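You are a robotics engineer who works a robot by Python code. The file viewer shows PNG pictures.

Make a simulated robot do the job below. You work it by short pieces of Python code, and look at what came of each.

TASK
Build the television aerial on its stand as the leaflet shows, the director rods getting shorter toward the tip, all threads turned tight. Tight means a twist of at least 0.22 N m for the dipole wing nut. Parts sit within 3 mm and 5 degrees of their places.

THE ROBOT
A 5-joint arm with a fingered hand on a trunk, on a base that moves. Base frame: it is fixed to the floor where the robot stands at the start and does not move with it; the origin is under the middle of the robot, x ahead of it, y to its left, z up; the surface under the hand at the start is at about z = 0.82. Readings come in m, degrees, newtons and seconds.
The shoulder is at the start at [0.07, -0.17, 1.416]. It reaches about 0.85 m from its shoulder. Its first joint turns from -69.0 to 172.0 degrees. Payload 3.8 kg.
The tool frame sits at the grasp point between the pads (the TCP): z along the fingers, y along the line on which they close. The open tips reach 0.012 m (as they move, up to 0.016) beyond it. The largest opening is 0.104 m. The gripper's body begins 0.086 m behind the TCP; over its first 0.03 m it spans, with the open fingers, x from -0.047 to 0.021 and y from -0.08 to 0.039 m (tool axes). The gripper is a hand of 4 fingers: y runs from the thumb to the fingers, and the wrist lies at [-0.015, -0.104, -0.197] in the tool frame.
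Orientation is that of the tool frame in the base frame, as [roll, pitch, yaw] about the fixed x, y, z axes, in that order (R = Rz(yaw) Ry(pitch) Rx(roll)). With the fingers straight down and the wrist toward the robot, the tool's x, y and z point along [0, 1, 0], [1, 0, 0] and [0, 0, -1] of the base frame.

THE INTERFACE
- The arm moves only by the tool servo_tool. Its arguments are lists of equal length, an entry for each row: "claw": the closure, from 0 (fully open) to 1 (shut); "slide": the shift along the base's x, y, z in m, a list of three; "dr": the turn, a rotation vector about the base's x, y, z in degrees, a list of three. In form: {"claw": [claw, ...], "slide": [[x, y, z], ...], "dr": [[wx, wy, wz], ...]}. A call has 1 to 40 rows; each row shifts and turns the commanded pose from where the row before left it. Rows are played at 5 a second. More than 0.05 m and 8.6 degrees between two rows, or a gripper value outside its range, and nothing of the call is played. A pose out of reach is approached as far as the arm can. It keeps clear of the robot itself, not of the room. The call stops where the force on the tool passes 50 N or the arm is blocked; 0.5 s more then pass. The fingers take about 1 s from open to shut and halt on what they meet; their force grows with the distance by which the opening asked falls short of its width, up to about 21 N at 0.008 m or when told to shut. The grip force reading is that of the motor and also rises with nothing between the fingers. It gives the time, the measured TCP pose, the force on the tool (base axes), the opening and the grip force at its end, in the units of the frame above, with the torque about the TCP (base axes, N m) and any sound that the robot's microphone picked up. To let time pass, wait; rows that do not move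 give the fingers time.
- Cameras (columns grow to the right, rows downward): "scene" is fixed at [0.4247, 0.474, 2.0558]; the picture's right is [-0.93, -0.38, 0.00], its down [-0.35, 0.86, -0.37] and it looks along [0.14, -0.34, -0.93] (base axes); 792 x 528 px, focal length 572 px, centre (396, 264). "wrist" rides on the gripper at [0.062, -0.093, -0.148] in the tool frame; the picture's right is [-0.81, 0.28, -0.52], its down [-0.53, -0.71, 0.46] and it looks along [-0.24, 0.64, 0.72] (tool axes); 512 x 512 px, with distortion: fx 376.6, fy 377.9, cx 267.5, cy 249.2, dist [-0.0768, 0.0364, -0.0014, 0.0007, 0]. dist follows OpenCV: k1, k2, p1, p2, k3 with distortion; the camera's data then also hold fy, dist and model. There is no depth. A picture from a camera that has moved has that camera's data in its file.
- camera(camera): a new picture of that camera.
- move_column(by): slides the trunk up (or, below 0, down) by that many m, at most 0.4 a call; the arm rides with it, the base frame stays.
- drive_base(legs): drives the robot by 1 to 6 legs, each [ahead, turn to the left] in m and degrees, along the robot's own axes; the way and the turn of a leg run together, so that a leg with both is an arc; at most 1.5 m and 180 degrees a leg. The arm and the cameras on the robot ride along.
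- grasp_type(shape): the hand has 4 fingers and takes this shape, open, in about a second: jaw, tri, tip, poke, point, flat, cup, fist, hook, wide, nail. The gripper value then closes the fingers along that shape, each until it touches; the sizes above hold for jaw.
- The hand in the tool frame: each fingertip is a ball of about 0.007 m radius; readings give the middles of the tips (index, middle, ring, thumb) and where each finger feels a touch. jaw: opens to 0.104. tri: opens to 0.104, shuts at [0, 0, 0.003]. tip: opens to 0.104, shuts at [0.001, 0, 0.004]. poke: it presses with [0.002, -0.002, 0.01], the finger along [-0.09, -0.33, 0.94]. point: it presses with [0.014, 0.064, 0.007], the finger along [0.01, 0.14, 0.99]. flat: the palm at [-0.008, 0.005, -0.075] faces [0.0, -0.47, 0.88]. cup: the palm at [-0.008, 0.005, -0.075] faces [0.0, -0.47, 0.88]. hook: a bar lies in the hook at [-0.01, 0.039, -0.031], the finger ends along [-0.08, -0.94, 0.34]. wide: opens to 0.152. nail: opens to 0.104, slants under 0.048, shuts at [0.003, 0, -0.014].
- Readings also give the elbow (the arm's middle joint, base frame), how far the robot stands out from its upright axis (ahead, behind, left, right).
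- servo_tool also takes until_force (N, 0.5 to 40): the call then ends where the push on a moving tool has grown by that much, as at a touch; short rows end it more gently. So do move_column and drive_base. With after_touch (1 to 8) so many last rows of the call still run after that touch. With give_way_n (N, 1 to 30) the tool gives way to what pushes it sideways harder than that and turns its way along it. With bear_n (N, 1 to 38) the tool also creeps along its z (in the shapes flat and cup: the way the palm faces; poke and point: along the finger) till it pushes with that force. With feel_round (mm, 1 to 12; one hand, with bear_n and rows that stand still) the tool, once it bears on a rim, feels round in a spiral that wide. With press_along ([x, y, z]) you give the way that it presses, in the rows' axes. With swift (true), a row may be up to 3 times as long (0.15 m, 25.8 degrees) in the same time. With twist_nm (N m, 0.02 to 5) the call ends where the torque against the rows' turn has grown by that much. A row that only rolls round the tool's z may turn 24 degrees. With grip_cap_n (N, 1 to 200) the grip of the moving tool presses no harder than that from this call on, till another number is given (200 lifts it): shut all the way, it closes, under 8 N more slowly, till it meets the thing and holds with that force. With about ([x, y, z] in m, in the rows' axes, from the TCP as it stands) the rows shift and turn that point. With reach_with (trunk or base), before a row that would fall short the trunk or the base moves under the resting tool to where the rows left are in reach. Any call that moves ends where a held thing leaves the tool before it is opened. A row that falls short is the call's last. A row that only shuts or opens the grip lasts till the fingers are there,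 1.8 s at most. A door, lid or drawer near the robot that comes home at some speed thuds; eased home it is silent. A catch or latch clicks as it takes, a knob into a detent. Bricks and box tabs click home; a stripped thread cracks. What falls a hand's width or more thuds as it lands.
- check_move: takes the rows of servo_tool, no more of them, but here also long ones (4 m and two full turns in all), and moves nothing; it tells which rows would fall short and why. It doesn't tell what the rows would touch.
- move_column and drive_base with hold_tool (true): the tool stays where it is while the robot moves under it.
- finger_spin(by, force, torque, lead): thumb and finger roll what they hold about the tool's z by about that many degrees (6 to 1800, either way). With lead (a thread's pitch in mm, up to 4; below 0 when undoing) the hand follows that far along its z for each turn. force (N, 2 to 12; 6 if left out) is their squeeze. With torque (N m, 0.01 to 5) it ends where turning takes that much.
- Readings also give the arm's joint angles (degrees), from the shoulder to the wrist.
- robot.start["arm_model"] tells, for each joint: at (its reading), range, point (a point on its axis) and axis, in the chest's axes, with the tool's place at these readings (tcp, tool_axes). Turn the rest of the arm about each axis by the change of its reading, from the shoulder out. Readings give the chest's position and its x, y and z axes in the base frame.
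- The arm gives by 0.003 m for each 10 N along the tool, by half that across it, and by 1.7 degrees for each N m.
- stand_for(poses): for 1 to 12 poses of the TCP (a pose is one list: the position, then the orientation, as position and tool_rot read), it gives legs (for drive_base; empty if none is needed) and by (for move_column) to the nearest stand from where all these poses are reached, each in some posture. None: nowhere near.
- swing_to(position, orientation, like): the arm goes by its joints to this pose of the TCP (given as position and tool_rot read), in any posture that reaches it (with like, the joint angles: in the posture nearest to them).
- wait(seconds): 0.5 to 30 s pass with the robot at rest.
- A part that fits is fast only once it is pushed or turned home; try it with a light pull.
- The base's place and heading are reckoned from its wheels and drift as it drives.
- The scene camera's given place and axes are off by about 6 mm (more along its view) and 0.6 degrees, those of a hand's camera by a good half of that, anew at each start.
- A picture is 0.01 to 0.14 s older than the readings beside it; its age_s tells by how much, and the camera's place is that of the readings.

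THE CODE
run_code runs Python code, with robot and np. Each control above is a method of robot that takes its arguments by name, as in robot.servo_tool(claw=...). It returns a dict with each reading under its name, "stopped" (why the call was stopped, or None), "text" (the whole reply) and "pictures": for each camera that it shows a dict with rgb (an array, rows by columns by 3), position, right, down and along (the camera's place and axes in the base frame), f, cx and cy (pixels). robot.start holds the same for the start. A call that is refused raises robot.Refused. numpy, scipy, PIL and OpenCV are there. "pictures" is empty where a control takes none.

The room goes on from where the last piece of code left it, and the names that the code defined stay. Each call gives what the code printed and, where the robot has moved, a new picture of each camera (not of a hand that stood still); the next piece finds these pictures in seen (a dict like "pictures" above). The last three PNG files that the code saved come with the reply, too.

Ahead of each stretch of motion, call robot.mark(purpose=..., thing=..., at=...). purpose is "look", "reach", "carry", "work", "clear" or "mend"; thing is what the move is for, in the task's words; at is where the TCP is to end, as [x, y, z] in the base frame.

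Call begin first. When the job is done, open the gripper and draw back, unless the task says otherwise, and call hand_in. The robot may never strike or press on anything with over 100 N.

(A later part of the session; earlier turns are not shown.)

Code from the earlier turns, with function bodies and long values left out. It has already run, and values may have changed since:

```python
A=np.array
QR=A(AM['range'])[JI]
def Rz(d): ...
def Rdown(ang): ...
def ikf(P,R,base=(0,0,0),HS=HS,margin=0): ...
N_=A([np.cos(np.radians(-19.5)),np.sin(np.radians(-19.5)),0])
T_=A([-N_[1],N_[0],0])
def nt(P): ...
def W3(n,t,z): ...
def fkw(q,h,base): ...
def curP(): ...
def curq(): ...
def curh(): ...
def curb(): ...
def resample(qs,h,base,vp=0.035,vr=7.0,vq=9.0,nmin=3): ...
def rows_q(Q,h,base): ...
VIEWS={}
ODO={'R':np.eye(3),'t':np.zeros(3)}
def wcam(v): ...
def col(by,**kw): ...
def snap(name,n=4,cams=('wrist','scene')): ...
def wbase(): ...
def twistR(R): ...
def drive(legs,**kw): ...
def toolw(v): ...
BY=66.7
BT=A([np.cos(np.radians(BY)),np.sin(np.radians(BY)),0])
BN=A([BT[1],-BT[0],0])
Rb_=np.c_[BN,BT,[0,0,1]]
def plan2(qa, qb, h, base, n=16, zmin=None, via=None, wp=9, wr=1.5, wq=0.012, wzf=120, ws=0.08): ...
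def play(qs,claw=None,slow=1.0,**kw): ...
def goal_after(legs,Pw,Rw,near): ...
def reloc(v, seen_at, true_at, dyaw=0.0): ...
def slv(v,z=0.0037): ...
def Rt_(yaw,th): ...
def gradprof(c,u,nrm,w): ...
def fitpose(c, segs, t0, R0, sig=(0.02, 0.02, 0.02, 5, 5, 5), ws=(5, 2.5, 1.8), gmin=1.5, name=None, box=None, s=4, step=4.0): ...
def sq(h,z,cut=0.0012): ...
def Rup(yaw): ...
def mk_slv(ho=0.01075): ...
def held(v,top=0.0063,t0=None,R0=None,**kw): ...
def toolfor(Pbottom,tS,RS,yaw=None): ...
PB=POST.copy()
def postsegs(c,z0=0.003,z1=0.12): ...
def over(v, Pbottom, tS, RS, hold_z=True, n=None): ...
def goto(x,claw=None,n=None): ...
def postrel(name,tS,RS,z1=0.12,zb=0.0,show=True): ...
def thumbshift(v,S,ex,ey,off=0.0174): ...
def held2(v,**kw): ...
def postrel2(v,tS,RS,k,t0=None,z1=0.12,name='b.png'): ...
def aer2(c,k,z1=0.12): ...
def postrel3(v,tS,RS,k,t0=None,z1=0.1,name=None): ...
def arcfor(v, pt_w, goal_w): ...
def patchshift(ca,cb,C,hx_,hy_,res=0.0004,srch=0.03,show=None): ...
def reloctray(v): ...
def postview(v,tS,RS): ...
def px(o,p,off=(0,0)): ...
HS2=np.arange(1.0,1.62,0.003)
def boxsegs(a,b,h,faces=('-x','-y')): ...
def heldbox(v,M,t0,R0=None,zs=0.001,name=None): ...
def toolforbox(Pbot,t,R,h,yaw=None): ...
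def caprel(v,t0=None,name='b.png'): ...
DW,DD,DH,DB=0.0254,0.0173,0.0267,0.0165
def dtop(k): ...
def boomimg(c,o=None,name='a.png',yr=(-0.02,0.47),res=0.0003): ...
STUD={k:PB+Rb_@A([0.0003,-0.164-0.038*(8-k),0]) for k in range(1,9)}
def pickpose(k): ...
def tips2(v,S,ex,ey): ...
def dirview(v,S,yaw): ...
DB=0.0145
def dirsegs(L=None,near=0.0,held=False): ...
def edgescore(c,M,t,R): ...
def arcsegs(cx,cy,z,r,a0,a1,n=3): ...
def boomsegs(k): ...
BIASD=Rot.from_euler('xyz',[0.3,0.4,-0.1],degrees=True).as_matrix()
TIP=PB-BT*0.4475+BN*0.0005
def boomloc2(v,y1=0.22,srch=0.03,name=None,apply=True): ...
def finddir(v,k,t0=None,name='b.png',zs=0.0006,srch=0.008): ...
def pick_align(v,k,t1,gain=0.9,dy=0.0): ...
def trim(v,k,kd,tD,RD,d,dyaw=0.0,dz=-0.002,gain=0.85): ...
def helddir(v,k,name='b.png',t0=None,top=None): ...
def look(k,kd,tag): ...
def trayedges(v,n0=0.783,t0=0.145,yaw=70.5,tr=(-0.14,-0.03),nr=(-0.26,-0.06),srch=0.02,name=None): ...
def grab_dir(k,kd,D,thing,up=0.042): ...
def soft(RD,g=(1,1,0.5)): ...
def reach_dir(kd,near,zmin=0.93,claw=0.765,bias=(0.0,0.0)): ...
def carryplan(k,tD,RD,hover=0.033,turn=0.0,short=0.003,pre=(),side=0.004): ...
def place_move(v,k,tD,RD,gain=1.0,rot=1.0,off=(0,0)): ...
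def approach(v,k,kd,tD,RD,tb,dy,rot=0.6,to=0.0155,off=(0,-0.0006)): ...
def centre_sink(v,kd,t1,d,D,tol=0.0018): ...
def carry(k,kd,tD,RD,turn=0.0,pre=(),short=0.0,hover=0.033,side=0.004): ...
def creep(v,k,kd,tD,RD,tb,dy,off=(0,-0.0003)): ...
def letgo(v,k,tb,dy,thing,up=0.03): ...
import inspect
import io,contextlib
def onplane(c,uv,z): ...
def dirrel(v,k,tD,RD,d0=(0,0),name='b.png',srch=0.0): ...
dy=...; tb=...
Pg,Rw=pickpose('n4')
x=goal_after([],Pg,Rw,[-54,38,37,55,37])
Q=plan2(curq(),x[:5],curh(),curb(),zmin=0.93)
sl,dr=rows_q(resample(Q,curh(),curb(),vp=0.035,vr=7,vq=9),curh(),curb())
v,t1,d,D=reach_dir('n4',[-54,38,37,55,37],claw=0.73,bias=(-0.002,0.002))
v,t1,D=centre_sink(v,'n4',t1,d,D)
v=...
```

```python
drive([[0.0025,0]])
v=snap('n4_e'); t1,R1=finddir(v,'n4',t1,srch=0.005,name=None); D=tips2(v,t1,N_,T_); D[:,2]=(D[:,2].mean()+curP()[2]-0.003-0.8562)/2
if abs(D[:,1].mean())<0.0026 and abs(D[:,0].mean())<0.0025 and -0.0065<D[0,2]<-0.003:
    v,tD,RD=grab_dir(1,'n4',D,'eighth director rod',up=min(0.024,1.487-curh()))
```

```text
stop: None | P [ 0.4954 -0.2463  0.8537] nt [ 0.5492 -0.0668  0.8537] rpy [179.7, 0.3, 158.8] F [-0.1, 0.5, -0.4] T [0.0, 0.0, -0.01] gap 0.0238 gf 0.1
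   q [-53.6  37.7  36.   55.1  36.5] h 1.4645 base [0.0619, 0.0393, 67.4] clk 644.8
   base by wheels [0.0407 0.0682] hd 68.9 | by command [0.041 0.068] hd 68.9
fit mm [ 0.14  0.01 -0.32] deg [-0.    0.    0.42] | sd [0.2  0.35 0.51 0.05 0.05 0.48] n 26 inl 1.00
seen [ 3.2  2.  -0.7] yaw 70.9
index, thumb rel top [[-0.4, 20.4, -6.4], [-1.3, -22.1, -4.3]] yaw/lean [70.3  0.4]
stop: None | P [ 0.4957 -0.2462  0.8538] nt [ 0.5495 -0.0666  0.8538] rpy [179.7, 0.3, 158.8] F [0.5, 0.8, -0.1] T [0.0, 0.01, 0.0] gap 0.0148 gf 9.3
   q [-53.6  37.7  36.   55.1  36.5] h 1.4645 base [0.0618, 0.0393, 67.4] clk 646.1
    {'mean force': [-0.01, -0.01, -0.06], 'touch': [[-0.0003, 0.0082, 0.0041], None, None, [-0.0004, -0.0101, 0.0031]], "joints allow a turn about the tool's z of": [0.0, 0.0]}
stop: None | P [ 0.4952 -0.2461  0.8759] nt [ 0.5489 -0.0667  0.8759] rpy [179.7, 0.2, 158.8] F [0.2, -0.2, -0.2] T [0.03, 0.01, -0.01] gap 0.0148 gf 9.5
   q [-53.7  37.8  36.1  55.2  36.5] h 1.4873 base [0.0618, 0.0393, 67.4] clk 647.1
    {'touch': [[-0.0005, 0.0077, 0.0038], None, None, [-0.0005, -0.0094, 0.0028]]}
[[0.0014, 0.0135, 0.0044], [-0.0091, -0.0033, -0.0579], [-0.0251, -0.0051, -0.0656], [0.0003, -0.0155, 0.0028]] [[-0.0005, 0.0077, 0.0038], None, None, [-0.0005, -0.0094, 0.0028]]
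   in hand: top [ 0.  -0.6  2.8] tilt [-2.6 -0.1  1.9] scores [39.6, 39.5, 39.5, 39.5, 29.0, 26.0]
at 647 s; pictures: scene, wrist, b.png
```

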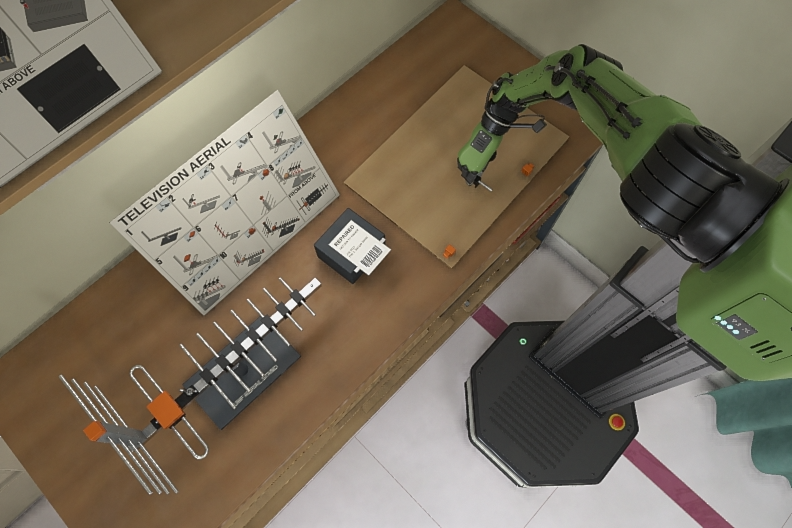

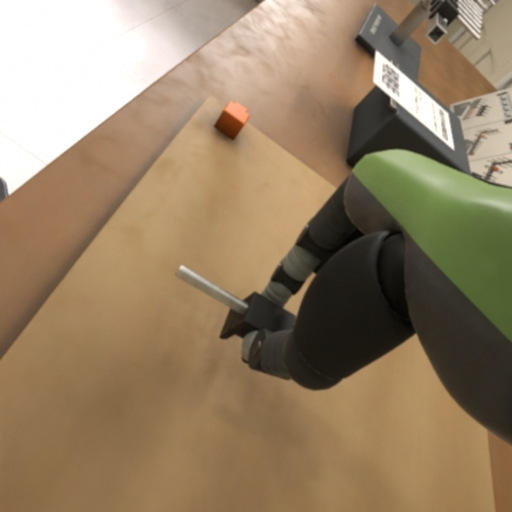

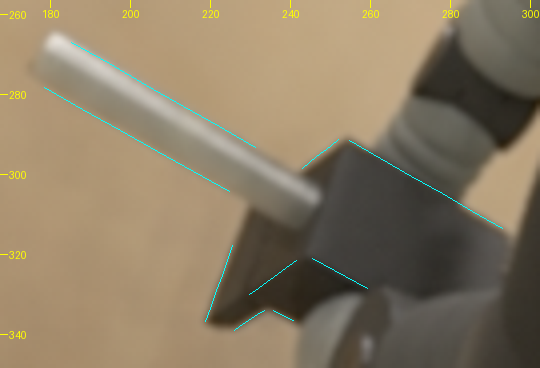

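```python
hd=68.86; pb_=W3(0.0375,0.0629,0)+0.0025*A([np.cos(np.radians(hd)),np.sin(np.radians(hd)),0]); b=curb(); ODO['R']=Rz(hd-b[2]); ODO['t']=pb_-ODO['R']@A([b[0],b[1],0]); print(nt(wbase()[0]),wbase()[1])
Pp,Rp=toolforbox(STUD[1]-BT*0.001,tD,soft(RD,(0.4,1,0.5)),DB); x=goal_after([],Pp,Rp,[-52,89,79,11,91]); print(x)
Q=plan2(curq(),x[:5],curh(),curb(),via=A([0,0,0.035]),zmin=0.96)
for q in Q[::2]:
    p,R,_=fkw(q,curh(),curb()); print(nt(ODO['R']@(p+R@tD)+ODO['t']).round(3),q.round(0),np.round(twistR(ODO['R']@R),1))
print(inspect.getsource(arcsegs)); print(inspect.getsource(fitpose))
```

```text
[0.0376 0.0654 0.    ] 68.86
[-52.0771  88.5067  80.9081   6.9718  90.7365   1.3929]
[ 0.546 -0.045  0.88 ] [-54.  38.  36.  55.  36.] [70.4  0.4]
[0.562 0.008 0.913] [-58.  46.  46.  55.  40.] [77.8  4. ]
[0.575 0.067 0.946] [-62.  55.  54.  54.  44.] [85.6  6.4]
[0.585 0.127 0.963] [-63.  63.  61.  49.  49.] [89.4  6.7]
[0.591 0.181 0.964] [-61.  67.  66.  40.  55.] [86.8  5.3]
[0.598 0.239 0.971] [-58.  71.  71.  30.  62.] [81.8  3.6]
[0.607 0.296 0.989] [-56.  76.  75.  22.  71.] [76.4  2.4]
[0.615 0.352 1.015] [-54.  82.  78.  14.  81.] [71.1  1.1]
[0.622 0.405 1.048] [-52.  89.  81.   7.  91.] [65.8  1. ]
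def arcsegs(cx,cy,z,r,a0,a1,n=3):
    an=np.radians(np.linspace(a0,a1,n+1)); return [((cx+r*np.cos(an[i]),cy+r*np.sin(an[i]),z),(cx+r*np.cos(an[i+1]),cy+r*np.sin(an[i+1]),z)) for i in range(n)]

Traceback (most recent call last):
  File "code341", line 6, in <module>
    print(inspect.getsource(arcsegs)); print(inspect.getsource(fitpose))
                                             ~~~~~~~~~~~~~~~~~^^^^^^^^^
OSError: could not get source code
at 647 s; pictures: none, as the robot has not moved
```

```python
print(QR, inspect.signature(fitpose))
r=play(Q)
v=snap('n4_g'); tD,RD=helddir(v,'n4',name='c.png'); RD=RD@BIASD
```

```text
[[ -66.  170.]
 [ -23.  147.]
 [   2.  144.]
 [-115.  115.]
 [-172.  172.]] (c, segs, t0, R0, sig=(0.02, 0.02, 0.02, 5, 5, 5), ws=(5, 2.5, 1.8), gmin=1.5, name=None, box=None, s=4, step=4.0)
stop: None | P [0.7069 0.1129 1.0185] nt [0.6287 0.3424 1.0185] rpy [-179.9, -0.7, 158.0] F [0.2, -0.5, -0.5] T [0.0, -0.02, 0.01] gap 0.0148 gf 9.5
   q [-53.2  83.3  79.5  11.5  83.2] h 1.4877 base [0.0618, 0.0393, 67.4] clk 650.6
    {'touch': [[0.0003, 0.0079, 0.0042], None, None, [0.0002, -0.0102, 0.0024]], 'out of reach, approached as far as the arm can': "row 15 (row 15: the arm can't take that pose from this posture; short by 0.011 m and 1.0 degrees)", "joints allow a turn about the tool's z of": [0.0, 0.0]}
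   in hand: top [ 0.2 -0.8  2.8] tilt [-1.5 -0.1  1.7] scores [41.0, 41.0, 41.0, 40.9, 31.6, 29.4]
at 651 s; pictures: scene, wrist, c.png
```

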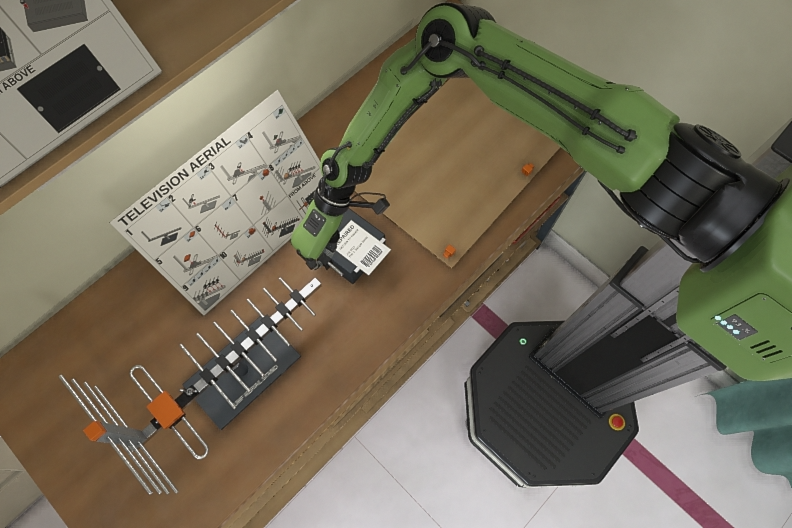

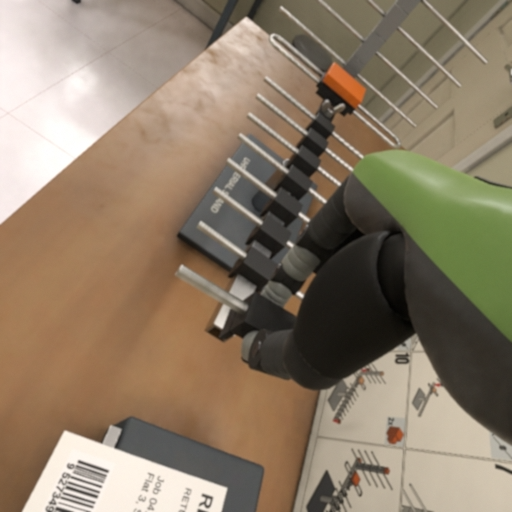

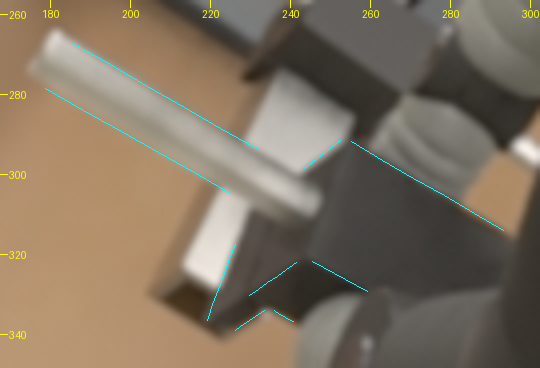

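```python
print(twistR(toolw(v)[1]@RD@Rup(0).T@Rdown(0)))
Pp,Rp=toolforbox(STUD[1]-BT*0.001,tD,soft(RD,(0.4,1,0.5)),DB)
for legs in ([],[[0.03,0]],[[0.06,0]],[[0.06,1]],[[0.06,2]],[[0.03,1.5]],[[0,1.5]],[[0.06,-1]]):
    x=goal_after(legs,Pp,Rp,[-52,89,79,11,91]); print(legs,x.round(2))
x=goal_after([],Pp,Rp,[-52,89,79,11,91]); Q=plan2(curq(),x[:5],curh(),curb(),n=6)
sl,dr=rows_q(resample(Q,curh(),curb(),vp=0.02,vr=4,vq=4),curh(),curb()); print(len(sl),robot.check_move(claw=[0]*len(sl),slide=sl,dr=dr)['text'])
```

```text
(np.float64(71.17366757265731), np.float64(1.6201465913874724))
[] [-52.53  89.34  80.82   7.21  91.53   1.39]
[[0.03, 0]] [-52.34  84.04  80.36   7.66  86.23   1.41]
[[0.06, 0]] [-52.16  78.93  79.18   8.8   81.11   1.44]
[[0.06, 1]] [-52.    77.39  77.87   9.49  80.36   1.44]
[[0.06, 2]] [-51.82  75.88  76.51  10.2   79.63   1.45]
[[0.03, 1.5]] [-52.18  81.64  78.62   8.46  85.01   1.42]
[[0, 1.5]] [-52.44  86.86  79.36   7.75  90.23   1.4 ]
[[0.06, -1]] [-52.3   80.49  80.46   8.15  81.88   1.43]
5 would fall short: row 5 (row 5: the arm can't take that pose from this posture; short by 0.005 m and 1.0 degrees; no clear posture reaches the last pose from here; it does with the tool turned by [14.0, 5.0, 0.0] degrees about the base axes; with reach_with the robot looks for a place from which the rows are in reach)
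fingertips at the last pose, as now bent (base frame): [[0.734, 0.158, 1.045], [0.736, 0.139, 1.107], [0.749, 0.13, 1.114], [0.723, 0.132, 1.046]]
at 651 s; pictures: scene, wrist
```

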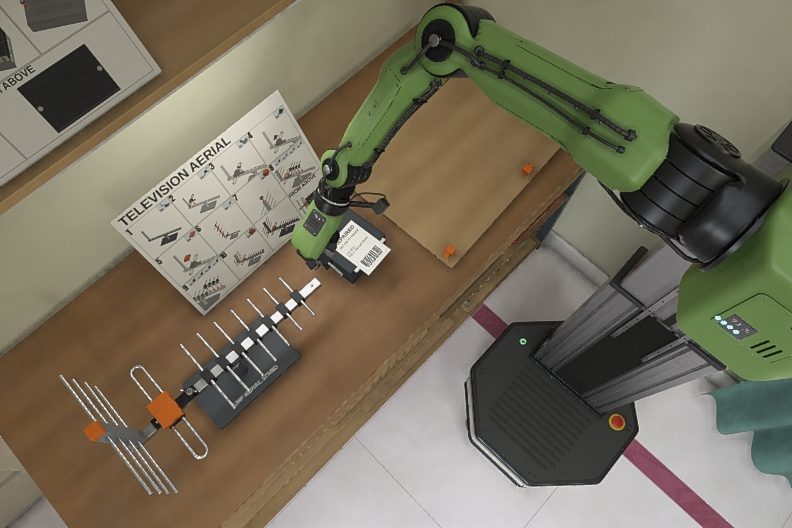

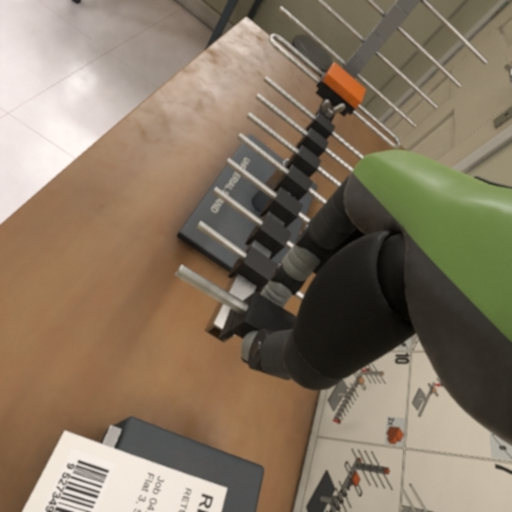

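```python
def shiftsegs(M,o): return [(tuple(A(s[0])+o),tuple(A(s[1])+o))+tuple(s[2:]) for s in M]
a_,b_=DW/2,DD/2
NB=shiftsegs([((-a_,-b_+.001,-DH),(-a_,0.006,-DH)),((-a_+.001,-b_,0),(0.004,-b_,0)),((-a_+.001,b_,0),(0.006,b_,0)),((-a_,b_,-.001),(-a_,b_,-0.003))],A([0,0.038,DB]))+shiftsegs([((-0.05,0,-0.004),(-0.022,0,-0.004),0.003,s) for s in (1,-1)],A([0,0.038,DB]))
for key,k in (('f2_g',2),('f2_h',2),('f2_i',2),('f2_j',2),('n2_g',3),('n2_h',3),('n2_i',3),('n2_k',3),('f4_i',4)):
    buf=io.StringIO()
    with contextlib.redirect_stdout(buf):
        vv=VIEWS[key]; a,yw,dd=dirrel(vv,k,tD,RD,srch=0.008,name=None)
        t,R=fitpose(wcam(vv),NB,a,Rup(BY+yw),sig=(0.02,0.02,0.00005,0.05,0.05,0.1),ws=(2,1.5,1.2),step=1.2,name='b.png' if key=='f2_i' else ('a.png' if key=='f2_g' else None))
    print(key,((t-a)@Rb_*1000).round(2),buf.getvalue().split('\n')[-2][-60:])
```

```text
f2_g [ 0.08 -0.16  0.  ] 01  0.03] | sd [0.11 0.07 0.05 0.05 0.05 0.09] n 71 inl 1.00
f2_h [0.34 0.83 0.  ]     0.01] | sd [0.1  0.08 0.05 0.05 0.05 0.09] n 72 inl 1.00
f2_i [0.27 0.36 0.  ] 01  0.02] | sd [0.1  0.07 0.05 0.05 0.05 0.09] n 72 inl 1.00
f2_j [ 0.59  0.4  -0.  ] 01  0.06] | sd [0.1  0.08 0.05 0.05 0.05 0.09] n 72 inl 1.00
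n2_g [0.26 0.67 0.  ] 01  0.04] | sd [0.1  0.07 0.05 0.05 0.05 0.09] n 72 inl 1.00
n2_h [0.27 1.27 0.  ] 01  0.06] | sd [0.1  0.07 0.05 0.05 0.05 0.09] n 72 inl 1.00
n2_i [0.47 0.69 0.  ]     0.01] | sd [0.1  0.08 0.05 0.05 0.05 0.09] n 71 inl 1.00
n2_k [0.44 1.09 0.  ] 02  0.08] | sd [0.1  0.08 0.05 0.05 0.05 0.09] n 72 inl 1.00
f4_i [0.86 0.83 0.  ] 0. 0. 0.] | sd [0.1  0.08 0.05 0.05 0.05 0.09] n 70 inl 1.00
at 651 s; pictures: a.png, b.png
```

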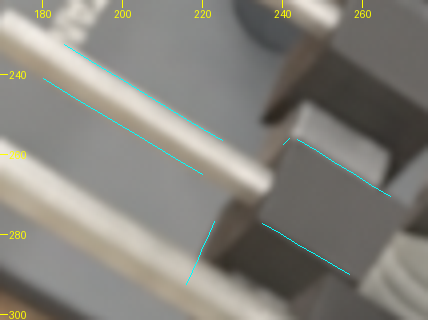

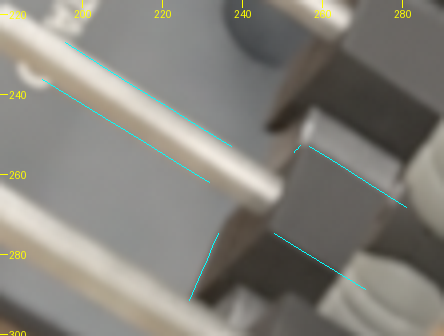

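```python
NB1=shiftsegs(NB,A([0.0004,0.0006,0])); _bs=boomsegs
def boomsegs(k):
    if k>1: return _bs(k)
    return [((-0.009,-0.0168,0),(-0.009,-0.0105,0)),NB1[0],((-0.0082,-0.0175,0),(-0.001,-0.0175,0))]+NB1[1:]
Pp,Rp=toolforbox(STUD[1]-BT*0.002+BN*0.002,tD,soft(RD,(0.4,1,0.5)),DB)
legs=[[0.06,3.2]]; x=goal_after(legs,Pp,Rp,[-52,76,76,11,80]); print(x,curh()-x[5])
assert 0.028<curh()-x[5]<0.05
r=play(plan2(curq(),x[:5],curh(),curb(),n=6),slow=0.6)
print(curq()-x[:5])
r=drive(legs)
v=snap('n4_h'); tD,RD=helddir(v,'n4',name='c.png'); RD=RD@BIASD; tb,dy,d=dirrel(v,1,tD,RD,srch=0.008)
```

```text
[-51.5567  74.047   74.3657  11.5568  78.7411   1.4533] 0.03443216906545943
stop: None | P [0.7146 0.0532 0.9837] nt [0.6559 0.2887 0.9837] rpy [179.5, 0.3, 151.6] F [0.5, -0.3, -0.1] T [0.01, -0.03, 0.05] gap 0.0148 gf 9.7
   q [-51.6  74.   73.8  12.3  78.4] h 1.4863 base [0.0618, 0.0393, 67.4] clk 652.3
    {'touch': [[0.0011, 0.0088, 0.0043], None, None, [0.0004, -0.0102, 0.0035]], "joints allow a turn about the tool's z of": [0.0, 0.0]}
[-0.0433 -0.047  -0.5657  0.7432 -0.3411]
stop: None | P [0.7323 0.1474 0.9841] nt [0.6411 0.3834 0.9841] rpy [179.5, 0.3, 154.7] F [-0.4, -0.2, -0.8] T [-0.02, 0.02, -0.02] gap 0.0148 gf 10.6
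   q [-51.6  74.1  73.8  12.3  78.5] h 1.4878 base [0.0837, 0.0993, 70.5] clk 653.9
    {'touch': [[-0.0004, 0.0084, 0.0047], None, None, [0.0004, -0.0094, 0.0034]]}
   base by wheels [0.0385 0.1251] hd 72.1 | by command [0.0389 0.1256] hd 72.1
   in hand: top [ 0.2 -0.7  2.8] tilt [-1.2 -0.1  1.7] scores [48.9, 48.9, 48.9, 48.9, 38.4, 33.2]
fit mm [-0.26  0.2   0.26] deg [0.01 0.   0.42] | sd [0.09 0.16 0.25 0.05 0.05 0.11] n 87 inl 1.00
stud seen [ 0.8 -1.5 -0.3] | clip seat rel stud [ 5.  -0.3 34.6] tilt [-0.4  0.1  0.7]
at 654 s; pictures: scene, wrist, c.png, b.png
```

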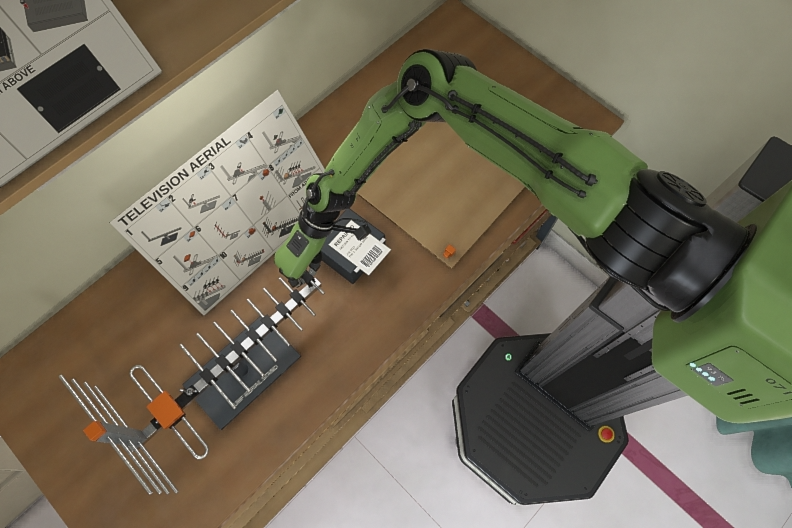

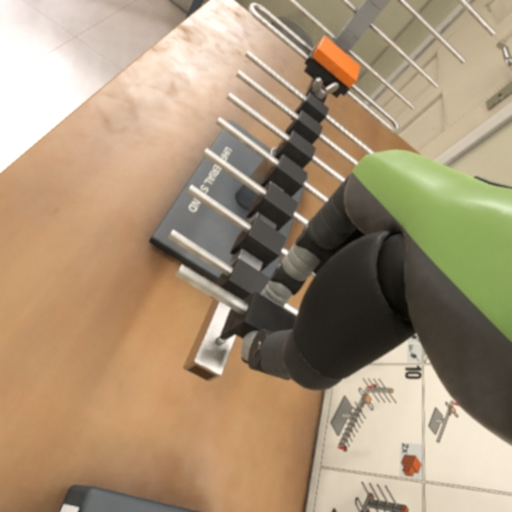

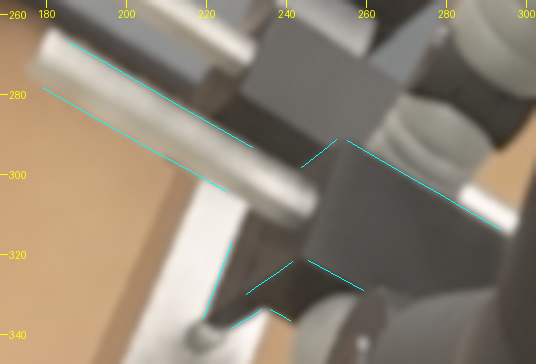

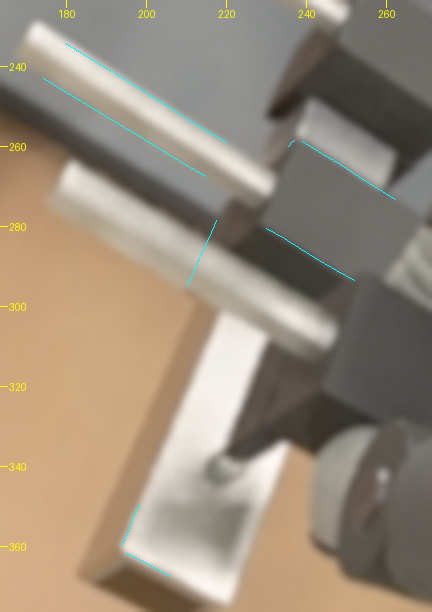

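```python
M=[((-0.009,-0.0168,0),(-0.009,0.018,0)),((0.009,-0.0168,0),(0.009,-0.008,0)),((-0.008,-0.0175,0),(0.008,-0.0175,0))]
t,R=fitpose(wcam(v),M,tb,Rup(BY),sig=(0.02,0.02,0.0002,0.05,0.05,0.5),ws=(2,1.5,1.2),step=1.0); print(((t-tb)@Rb_*1000).round(2))
tb=(tb+t)/2
v,tD,RD,tb,dy,d=approach(v,1,'n4',tD,RD,tb,dy*0.5,off=(0,-0.0008))
```

```text
fit mm [-0.09 -0.01 -0.06] deg [ 0.    0.   -0.63] | sd [0.09 0.11 0.2  0.05 0.05 0.28] n 42 inl 1.00
[-0.09 -0.01 -0.06]
base now [0.0372 0.1293] 71.85
shift [ -5.   -0.5 -34.3] turn [ 0.2 -0.  -0.6] q [-51.21  73.21  74.8   10.87  78.     1.46] rise of the hand -0.0038
stop: None | P [0.7283 0.1503 0.9816] nt [0.6364 0.3848 0.9816] rpy [179.4, 0.2, 154.4] F [0.2, -0.2, -0.8] T [-0.03, 0.0, 0.02] gap 0.0148 gf 9.9
   q [-51.4  73.4  74.8  10.9  78.3] h 1.4878 base [0.0836, 0.0991, 70.5] clk 654.8
    {'touch': [[0.0008, 0.0084, 0.0039], None, None, [0.0005, -0.0101, 0.0032]], "joints allow a turn about the tool's z of": [0.0, 0.0]}
stop: None | P [0.7272 0.1489 0.9662] nt [0.6358 0.3831 0.9662] rpy [179.4, 0.2, 154.4] F [0.0, 0.3, -0.4] T [0.0, -0.02, 0.01] gap 0.0148 gf 10.0
   q [-51.3  73.4  74.9  10.8  78.2] h 1.4728 base [0.0836, 0.0992, 70.5] clk 655.7
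    {'touch': [[0.0016, 0.0075, 0.0042], None, None, [-0.0007, -0.01, 0.003]]}
   in hand: top [ 0.1 -0.8  2.9] tilt [-1.4 -0.4  1.5] scores [36.2, 36.2, 36.1, 30.3, 28.6, 26.9]
fit mm [ 0.06 -0.05  0.38] deg [ 0.01 -0.   -0.04] | sd [0.1  0.16 0.23 0.05 0.05 0.11] n 90 inl 1.00
stud seen [-0.   2.6 -0.2] | clip seat rel stud [ 0.6 -3.3 17.4] tilt [-0.6 -0.3  0.2]
at 656 s; pictures: scene, wrist, c.png, b.png
```

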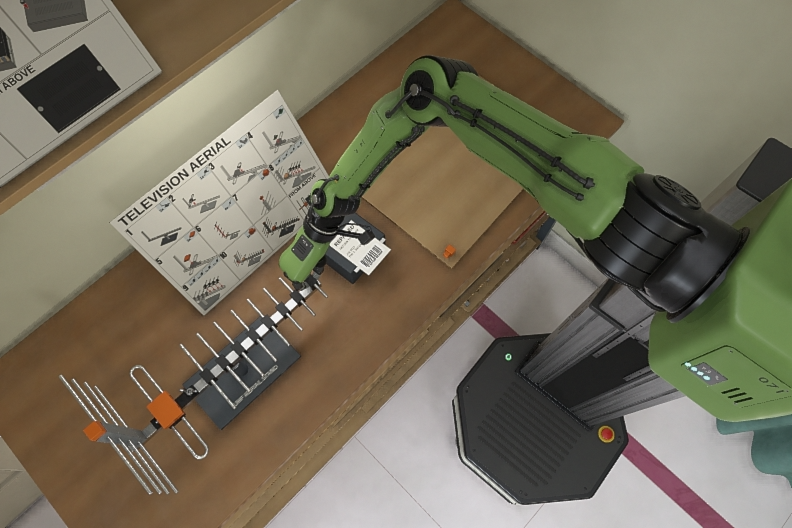

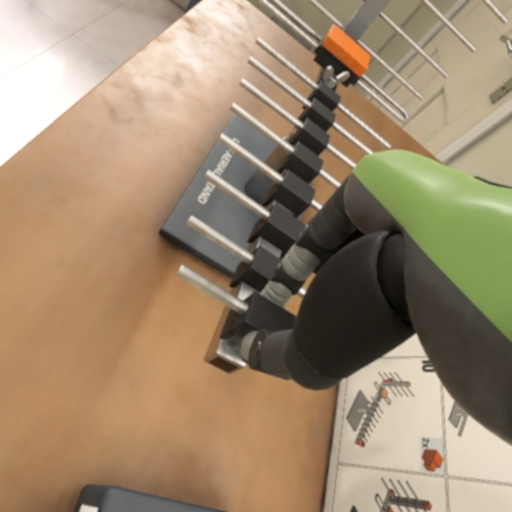

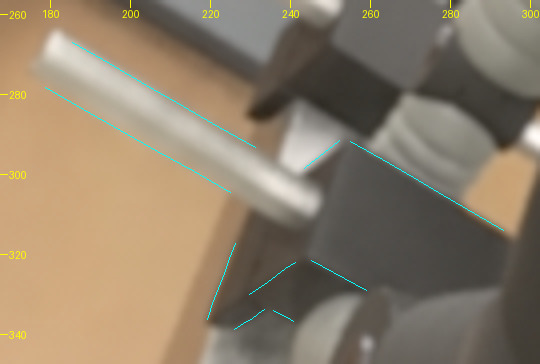

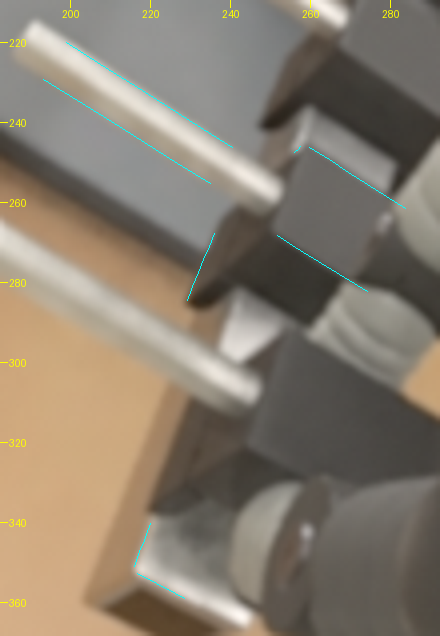

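```python
v,tD,RD,tb,dy,d=creep(v,1,'n4',tD,RD,tb,dy,off=(0,-0.0007))
if abs(d[0])<0.0016 and -0.0015<d[1]<0.0005:
    robot.mark(purpose='work',thing='eighth director rod',at=(curP()-[0,0,0.017]).tolist())
    r=col(-d[2]-0.002,until_force=5)
    v,tD,RD,tb,dy,d=look(1,'n4','j')
```

```text
base now [0.037  0.1277] 71.88
[0.0019 0.0693]
stop: None | P [0.728  0.1507 0.967 ] nt [0.6359 0.3851 0.967 ] rpy [179.3, 0.3, 154.4] F [-0.2, 0.1, -0.9] T [-0.02, 0.02, -0.04] gap 0.0148 gf 10.3
   q [-51.3  73.4  74.9  10.8  78.2] h 1.472 base [0.0819, 0.0984, 70.6] clk 656.6
    {'touch': [[0.0019, 0.0076, 0.0034], None, None, [-0.0003, -0.0095, 0.0027]]}
   base by wheels [0.037  0.1298] hd 72.0 | by command [0.037  0.1297] hd 72.0
   in hand: top [ 0.1 -0.8  2.9] tilt [-1.3 -0.3  1.5] scores [35.3, 35.3, 33.0, 30.0, 28.6, 27.5]
fit mm [ 0.22 -0.03  0.3 ] deg [0.01 0.   0.13] | sd [0.09 0.16 0.22 0.05 0.05 0.1 ] n 91 inl 1.00
stud seen [ 0.1 -0.1 -0.3] | clip seat rel stud [-0.7 -0.7 17.7] tilt [-0.5 -0.2  0.1]
stop: the force on the tool changed by as much as was asked; the commanded pose is now the measured one | P [0.7277 0.1511 0.9508] nt [0.6355 0.3853 0.9508] rpy [179.2, 0.3, 154.3] F [1.0, -1.4, 2.8] T [0.04, -0.03, 0.0] gap 0.0143 gf 10.1
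   q [-51.3  73.3  74.8  10.9  78.1] h 1.4571 base [0.0819, 0.0983, 70.6] clk 658.5
    {'touch': [[0.0014, 0.0092, 0.0042], None, None, [0.0008, -0.0089, 0.0025]], 'heard': 'snap'}
   in hand: top [0.2 0.1 2.8] tilt [-1.5 -0.2  0.6] scores [38.2, 38.2, 38.2, 38.2, 38.1, 27.2]
fit mm [-0.47 -1.12  1.05] deg [ 0.02  0.01 -0.09] | sd [0.1  0.17 0.22 0.05 0.05 0.1 ] n 87 inl 1.00
stud seen [ 0.8 -0.5  0.5] | clip seat rel stud [-0.4 -0.6  1.5] tilt [-0.5 -0.2 -0.6]
at 658 s; pictures: scene, wrist, c.png
```

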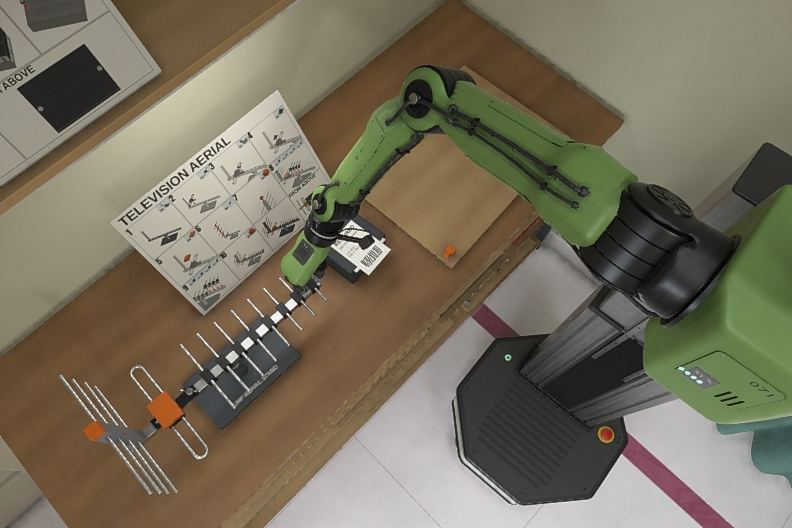

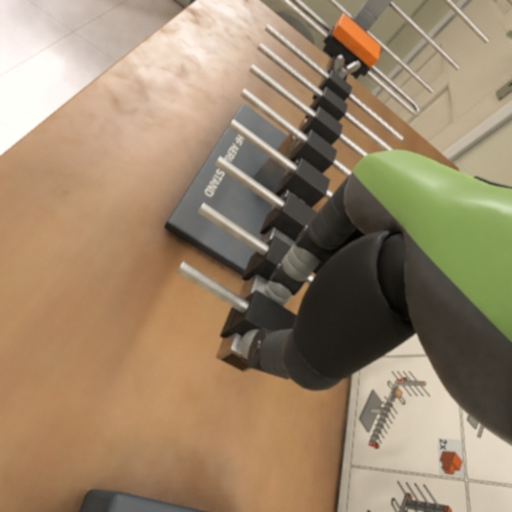

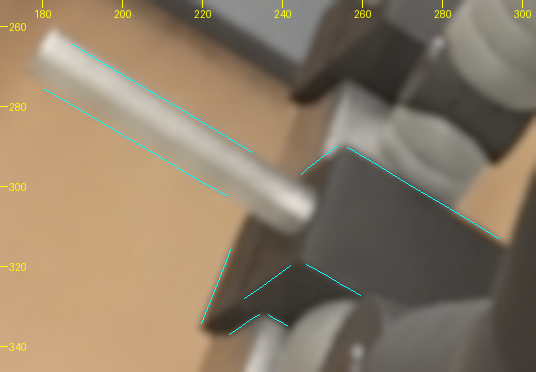

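```python
reloc(v,tb,STUD[1],dy)
print(robot.start['arm_model']); print(HS2[[0,1,-1]])
```

```text
base now [0.0365 0.1285] 72.02
{'at': [-53.0, 109.11, 0.0, 104.1, 0.0, -14.09, 109.11], 'range': [[-66.0, 170.0], [-23.0, 147.0], [0.0, 0.0], [2.0, 144.0], [0.0, 0.0], [-115.0, 115.0], [-172.0, 172.0]], 'point': [[0.0699, -0.1, 0.0001], [0.0699, -0.1692, 0.0001], [0.0966, -0.2654, 0.0202], [0.1766, -0.49, 0.0434], [0.2356, -0.4963, -0.0313], [0.3358, -0.452, -0.1898], [0.3689, -0.452, -0.2338]], 'axis': [[0.0, -1.0, 0.0003], [-0.6019, 0.0002, 0.7986], [0.0, 0.0, 0.0], [0.7546, 0.3276, 0.5686], [0.0, 0.0, 0.0], [0.7546, 0.3276, 0.5686], [0.6019, -0.0001, -0.7986]], 'slides': [False, False, False, False, False, False, False], 'tcp': [0.4403, -0.437, -0.3871], 'tool_axes': [[-0.0001, 1.0, -0.0002], [1.0, 0.0001, 0.0001], [0.0001, -0.0002, -1.0]]}
[1.    1.003 1.618]
at 658 s; pictures: none, as the robot has not moved
```

```python
HSW=np.arange(0.6,1.62,0.004)
def maprow(R,z,y,xs=np.arange(-0.6,0.71,0.1)):
    for x in xs:
        o=[s for s in ikf(A([x,y,z]),R,(0,0,0),HS=HSW,margin=4) if s[5]<1.47 and s[2]>30]
        if o: print('   x %.1f'%x,[np.round(s,2).tolist()[5:]+np.round(s[:5]).astype(int).tolist() for s in o])
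for yaw in (-90,90):
  for th in (-50,-30,0,30,50):
    R=Rt_(yaw,th); print('yaw',yaw,'th',th,'tool z',R[:,2].round(2),'x',R[:,0].round(2)); maprow(R,0.93,-0.6)
```

```text
yaw -90 th -50 tool z [-0.77 -0.   -0.64] x [ 0.64  0.   -0.77]
   x -0.5 [[0.89, 102, 140, 61, -83, -72], [1.28, 147, 142, 55, -41, -101]]
   x -0.4 [[0.78, 90, 135, 70, -101, -63]]
   x 0.2 [[1.39, -4, 47, 74, -109, 58]]
yaw -90 th -30 tool z [-0.5  -0.   -0.87] x [ 0.87  0.   -0.5 ]
   x -0.4 [[0.92, 107, 134, 72, -106, -60], [1.41, 157, 143, 51, -46, -94]]
   x 0.3 [[1.42, 6, 43, 67, -95, 66]]
yaw -90 th 0 tool z [ 0.  0. -1.] x [1. 0. 0.]
   x -0.3 [[1.4, 158, 141, 57, -75, -76]]
   x 0.5 [[1.33, 29, 41, 62, -84, 72]]
yaw -90 th 30 tool z [ 0.5   0.   -0.87] x [0.87 0.   0.5 ]
   x 0.5 [[1.45, 11, 39, 56, -41, 102]]
   x 0.6 [[0.95, 69, 44, 69, -99, 64], [1.35, 31, 37, 51, -51, 90]]
yaw -90 th 50 tool z [ 0.77  0.   -0.64] x [0.64 0.   0.77]
   x 0.5 [[1.24, -54, 108, 95, -45, -158], [1.31, -9, 56, 85, -42, 135], [0.72, 96, 47, 74, -109, 58]]
   x 0.6 [[0.79, 86, 43, 67, -95, 66], [1.31, 18, 42, 64, -39, 111]]
   x 0.7 [[0.96, 69, 39, 56, -71, 78], [1.18, 45, 37, 51, -47, 93]]
yaw 90 th -50 tool z [ 0.77 -0.   -0.64] x [-0.64  0.   -0.77]
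   x 0.1 [[1.34, -59, 66, 37, 94, -30]]
   x 0.2 [[1.34, -54, 73, 45, 84, -22]]
   x 0.3 [[1.3, -47, 80, 50, 77, -12]]
   x 0.4 [[1.21, -39, 91, 53, 74, 1]]
yaw 90 th -30 tool z [ 0.5  -0.   -0.87] x [-0.87  0.   -0.5 ]
   x 0.3 [[1.3, -58, 92, 52, 75, 3]]
   x 0.4 [[1.19, -49, 104, 48, 80, 18]]
yaw 90 th 0 tool z [ 0.  0. -1.] x [-1.  0.  0.]
yaw 90 th 30 tool z [-0.5   0.   -0.87] x [-0.87  0.    0.5 ]
yaw 90 th 50 tool z [-0.77  0.   -0.64] x [-0.64  0.    0.77]
at 658 s; pictures: none, as the robot has not moved
```

```python
PA_=W3(0.476,-0.172,0.8386); PBp=W3(0.480,0.117,0.8386)
def stands(P,R,hds,ns=(0.03,-0.06),ts=np.arange(-0.09,0.9,0.06),show=True):
    res=[]
    for hd in hds:
        for n in ns:
            row=[]
            for t in ts:
                b=W3(n,t,0)
                for s in ikf(P,R,(b[0],b[1],hd),HS=np.arange(0.9,1.62,0.006),margin=5):
                    if 1.0<s[5]<1.46 and s[2]>31 and abs(s[3])>10: row.append((t,s)); res.append((hd,n,t,s))
            if row and show:
                sel=[row[0],row[-1]] if len(row)>1 else row
                print('  hd',hd,'n',n,len(row),[(round(t,2),np.round(s[:5]).astype(int).tolist(),round(s[5],2)) for t,s in sel])
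    return res
for yw,ths in ((-19.5,(-50,-35)),(160.5,(0,25))):
    for th in ths:
        print('plugA yaw',yw,'th',th); _=stands(PA_,Rt_(yw,th),range(-40,121,20))
```

```text
plugA yaw -19.5 th -50
  hd -40 n 0.03 3 [(np.float64(0.39), [36, 23, 109, -90, -42], np.float64(1.0)), (np.float64(0.51), [28, 24, 52, -25, -39], np.float64(1.3))]
  hd -40 n -0.06 1 [(np.float64(0.51), [47, 21, 60, -51, -46], np.float64(1.1))]
  hd -20 n 0.03 8 [(np.float64(0.27), [6, 47, 131, -97, -6], np.float64(1.07)), (np.float64(0.57), [-53, 106, 74, -23, 75], np.float64(1.14))]
  hd -20 n -0.06 3 [(np.float64(0.33), [20, 41, 107, -84, -17], np.float64(1.07)), (np.float64(0.45), [15, 43, 73, -46, -13], np.float64(1.22))]
  hd 0 n 0.03 1 [(np.float64(0.21), [-43, 81, 132, -94, 60], np.float64(1.18))]
  hd 0 n -0.06 9 [(np.float64(0.21), [-14, 62, 119, -91, 27], np.float64(1.15)), (np.float64(0.57), [-56, 91, 51, -12, 76], np.float64(1.16))]
  hd 20 n -0.06 3 [(np.float64(0.09), [-35, 66, 121, -101, 55], np.float64(1.21)), (np.float64(0.21), [-56, 75, 104, -76, 78], np.float64(1.28))]
  hd 40 n 0.03 1 [(np.float64(0.51), [156, 124, 66, -66, -125], np.float64(1.11))]
  hd 40 n -0.06 4 [(np.float64(-0.03), [-39, 57, 116, -107, 67], np.float64(1.27)), (np.float64(0.51), [153, 124, 40, -43, -122], np.float64(1.17))]
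  hd 60 n 0.03 1 [(np.float64(0.33), [163, 132, 101, -83, -119], np.float64(1.08))]
  hd 60 n -0.06 4 [(np.float64(-0.09), [-42, 45, 94, -96, 79], np.float64(1.37)), (np.float64(0.39), [152, 134, 70, -59, -111], np.float64(1.13))]
  hd 80 n 0.03 1 [(np.float64(-0.09), [-54, 29, 92, -92, 97], np.float64(1.42))]
  hd 80 n -0.06 1 [(np.float64(0.03), [-55, 29, 62, -61, 97], np.float64(1.45))]
plugA yaw -19.5 th -35
  hd -40 n 0.03 1 [(np.float64(0.33), [15, 15, 96, -64, -30], np.float64(1.24))]
  hd -40 n -0.06 1 [(np.float64(0.39), [35, 13, 62, -49, -35], np.float64(1.26))]
  hd -20 n 0.03 7 [(np.float64(0.21), [0, 35, 127, -90, -1], np.float64(1.17)), (np.float64(0.63), [-58, 111, 43, 18, 90], np.float64(1.08))]
  hd -20 n -0.06 2 [(np.float64(0.27), [12, 31, 98, -70, -8], np.float64(1.22)), (np.float64(0.33), [12, 31, 74, -46, -8], np.float64(1.33))]
  hd 0 n 0.03 2 [(np.float64(0.15), [-32, 62, 132, -87, 49], np.float64(1.22)), (np.float64(0.21), [-49, 80, 122, -72, 72], np.float64(1.25))]
  hd 0 n -0.06 7 [(np.float64(0.09), [6, 42, 128, -108, 13], np.float64(1.12)), (np.float64(0.57), [-61, 94, 38, 12, 91], np.float64(1.15))]
  hd 20 n -0.06 3 [(np.float64(0.03), [-28, 56, 120, -93, 55], np.float64(1.25)), (np.float64(0.15), [-48, 67, 104, -67, 76], np.float64(1.32))]
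  hd 40 n 0.03 2 [(np.float64(-0.03), [-58, 60, 133, -103, 93], np.float64(1.27)), (np.float64(0.45), [162, 131, 58, -65, -121], np.float64(1.25))]
  hd 40 n -0.06 3 [(np.float64(-0.09), [-33, 52, 115, -98, 71], np.float64(1.3)), (np.float64(0.03), [-53, 58, 104, -76, 88], np.float64(1.35))]
  hd 60 n 0.03 2 [(np.float64(-0.09), [-61, 48, 121, -97, 102], np.float64(1.33)), (np.float64(0.33), [151, 138, 93, -94, -100], np.float64(1.08))]
  hd 60 n -0.06 3 [(np.float64(-0.09), [-47, 44, 91, -78, 91], np.float64(1.42)), (np.float64(0.33), [159, 137, 65, -61, -106], np.float64(1.24))]
  hd 80 n -0.06 1 [(np.float64(-0.03), [-58, 32, 70, -55, 109], np.float64(1.46))]
plugA yaw 160.5 th 0
plugA yaw 160.5 th 25
  hd 0 n 0.03 1 [(np.float64(0.09), [24, 17, 39, -105, -165], np.float64(1.44))]
at 658 s; pictures: none, as the robot has not moved
```

```python
ZAX=0.9386-0.009
PT=TIP-BT*0.00725; PT[2]=ZAX; REAR=PB+BT*0.0225; PR=REAR+BT*0.00725; PR[2]=ZAX
print(nt(PT),nt(PR),nt(wbase()[0]),wbase()[1])
for th in (-40,-50):
    print('plugB pick th',th); _=stands(PBp,Rt_(161.5,th),(50,60,66,72,80),ns=(0.035,0.0,-0.04),ts=np.arange(-0.09,0.3,0.02))
    print('tip insert th',th); _=stands(PT,Rt_(BY+90,th),(62,66.7,72),ns=(0.035,0.0,-0.04),ts=np.arange(-0.09,0.5,0.02))
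```

```text
[0.6207 0.3816 0.9296] [0.6523 0.865  0.9296] [0.0365 0.1285 0.    ] 72.02389024570321
plugB pick th -40
  hd 50 n 0.035 2 [(np.float64(-0.09), [-57, 99, 100, 39, -12], np.float64(1.24)), (np.float64(-0.07), [-60, 97, 99, 40, -15], np.float64(1.25))]
  hd 50 n 0.0 3 [(np.float64(-0.09), [-56, 100, 93, 46, -11], np.float64(1.23)), (np.float64(-0.05), [-61, 96, 91, 48, -16], np.float64(1.25))]
  hd 50 n -0.04 3 [(np.float64(-0.09), [-55, 101, 85, 54, -9], np.float64(1.21)), (np.float64(-0.05), [-59, 97, 83, 56, -14], np.float64(1.24))]
  hd 60 n -0.04 1 [(np.float64(-0.09), [-60, 88, 77, 56, -15], np.float64(1.27))]
tip insert th -40
  hd 62 n 0.035 14 [(np.float64(-0.03), [-35, 110, 64, 69, 22], np.float64(1.11)), (np.float64(0.23), [-60, 81, 60, 71, -16], np.float64(1.36))]
  hd 62 n 0.0 14 [(np.float64(-0.01), [-34, 111, 53, 81, 23], np.float64(1.07)), (np.float64(0.25), [-60, 82, 50, 80, -16], np.float64(1.33))]
  hd 62 n -0.04 14 [(np.float64(0.05), [-40, 105, 42, 90, 16], np.float64(1.1)), (np.float64(0.31), [-61, 81, 32, 98, -17], np.float64(1.27))]
  hd 66.7 n 0.035 15 [(np.float64(-0.07), [-35, 109, 57, 73, 24], np.float64(1.09)), (np.float64(0.21), [-60, 77, 56, 72, -16], np.float64(1.36))]
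  hd 66.7 n 0.0 15 [(np.float64(-0.03), [-38, 105, 49, 79, 19], np.float64(1.12)), (np.float64(0.25), [-61, 76, 45, 84, -17], np.float64(1.34))]
  hd 66.7 n -0.04 12 [(np.float64(0.03), [-41, 101, 37, 90, 14], np.float64(1.12)), (np.float64(0.25), [-58, 80, 32, 96, -13], np.float64(1.28))]
  hd 72 n 0.035 16 [(np.float64(-0.09), [-38, 103, 52, 72, 21], np.float64(1.14)), (np.float64(0.21), [-60, 71, 50, 75, -18], np.float64(1.38))]
  hd 72 n 0.0 17 [(np.float64(-0.07), [-37, 105, 40, 85, 23], np.float64(1.08)), (np.float64(0.25), [-61, 71, 38, 88, -19], np.float64(1.34))]
  hd 72 n -0.04 7 [(np.float64(0.03), [-45, 94, 32, 91, 10], np.float64(1.17)), (np.float64(0.15), [-53, 81, 31, 93, -5], np.float64(1.26))]
plugB pick th -50
  hd 50 n 0.035 3 [(np.float64(-0.09), [-55, 91, 99, 43, -21], np.float64(1.23)), (np.float64(-0.05), [-59, 87, 96, 46, -26], np.float64(1.25))]
  hd 50 n 0.0 4 [(np.float64(-0.09), [-53, 92, 92, 49, -19], np.float64(1.22)), (np.float64(-0.03), [-59, 87, 88, 54, -27], np.float64(1.25))]
  hd 50 n -0.04 6 [(np.float64(-0.09), [-51, 94, 85, 57, -17], np.float64(1.2)), (np.float64(0.01), [-61, 86, 77, 64, -29], np.float64(1.25))]
  hd 60 n 0.035 2 [(np.float64(-0.09), [-59, 78, 90, 47, -27], np.float64(1.28)), (np.float64(-0.07), [-61, 77, 89, 48, -30], np.float64(1.29))]
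  hd 60 n 0.0 3 [(np.float64(-0.09), [-58, 80, 83, 53, -25], np.float64(1.28)), (np.float64(-0.05), [-61, 77, 81, 56, -30], np.float64(1.29))]
  hd 60 n -0.04 4 [(np.float64(-0.09), [-56, 81, 75, 61, -23], np.float64(1.26)), (np.float64(-0.03), [-61, 77, 71, 66, -29], np.float64(1.28))]
  hd 66 n 0.035 1 [(np.float64(-0.09), [-60, 71, 84, 50, -30], np.float64(1.31))]
  hd 66 n 0.0 2 [(np.float64(-0.09), [-59, 72, 77, 56, -28], np.float64(1.3)), (np.float64(-0.07), [-60, 71, 76, 58, -30], np.float64(1.31))]
  hd 66 n -0.04 3 [(np.float64(-0.09), [-57, 74, 69, 64, -26], np.float64(1.28)), (np.float64(-0.05), [-60, 71, 67, 67, -30], np.float64(1.29))]
  hd 72 n 0.035 1 [(np.float64(-0.09), [-61, 64, 78, 54, -33], np.float64(1.33))]
  hd 72 n 0.0 2 [(np.float64(-0.09), [-59, 66, 71, 60, -31], np.float64(1.32)), (np.float64(-0.07), [-61, 64, 70, 62, -32], np.float64(1.32))]
  hd 72 n -0.04 3 [(np.float64(-0.09), [-58, 67, 62, 68, -28], np.float64(1.3)), (np.float64(-0.05), [-60, 65, 60, 71, -32], np.float64(1.31))]
  hd 80 n 0.035 1 [(np.float64(-0.09), [-60, 55, 69, 59, -35], np.float64(1.36))]
  hd 80 n 0.0 2 [(np.float64(-0.09), [-59, 57, 61, 66, -33], np.float64(1.34)), (np.float64(-0.07), [-60, 55, 60, 68, -35], np.float64(1.35))]
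  hd 80 n -0.04 4 [(np.float64(-0.09), [-57, 59, 52, 74, -31], np.float64(1.32)), (np.float64(-0.03), [-61, 55, 48, 80, -35], np.float64(1.32))]
tip insert th -50
  hd 62 n 0.035 19 [(np.float64(-0.05), [-27, 107, 65, 67, 19], np.float64(1.06)), (np.float64(0.31), [-60, 71, 49, 84, -30], np.float64(1.35))]
  hd 62 n 0.0 20 [(np.float64(-0.01), [-31, 103, 58, 74, 13], np.float64(1.1)), (np.float64(0.37), [-61, 70, 33, 101, -31], np.float64(1.3))]
  hd 62 n -0.04 13 [(np.float64(0.03), [-31, 103, 44, 87, 13], np.float64(1.07)), (np.float64(0.27), [-52, 79, 32, 99, -19], np.float64(1.26))]
  hd 66.7 n 0.035 21 [(np.float64(-0.09), [-26, 107, 59, 70, 22], np.float64(1.04)), (np.float64(0.31), [-60, 66, 43, 88, -31], np.float64(1.36))]
  hd 66.7 n 0.0 19 [(np.float64(-0.05), [-30, 102, 52, 76, 16], np.float64(1.09)), (np.float64(0.31), [-58, 68, 34, 97, -28], np.float64(1.32))]
  hd 66.7 n -0.04 11 [(np.float64(0.01), [-34, 98, 40, 88, 10], np.float64(1.1)), (np.float64(0.21), [-49, 78, 32, 96, -15], np.float64(1.27))]
  hd 72 n 0.035 22 [(np.float64(-0.09), [-34, 96, 56, 67, 11], np.float64(1.16)), (np.float64(0.33), [-60, 59, 33, 96, -34], np.float64(1.36))]
  hd 72 n 0.0 18 [(np.float64(-0.09), [-29, 103, 43, 81, 19], np.float64(1.06)), (np.float64(0.25), [-54, 66, 32, 95, -25], np.float64(1.33))]
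  hd 72 n -0.04 6 [(np.float64(-0.01), [-35, 94, 33, 90, 9], np.float64(1.12)), (np.float64(0.09), [-43, 82, 32, 91, -6], np.float64(1.24))]
at 658 s; pictures: none, as the robot has not moved
```

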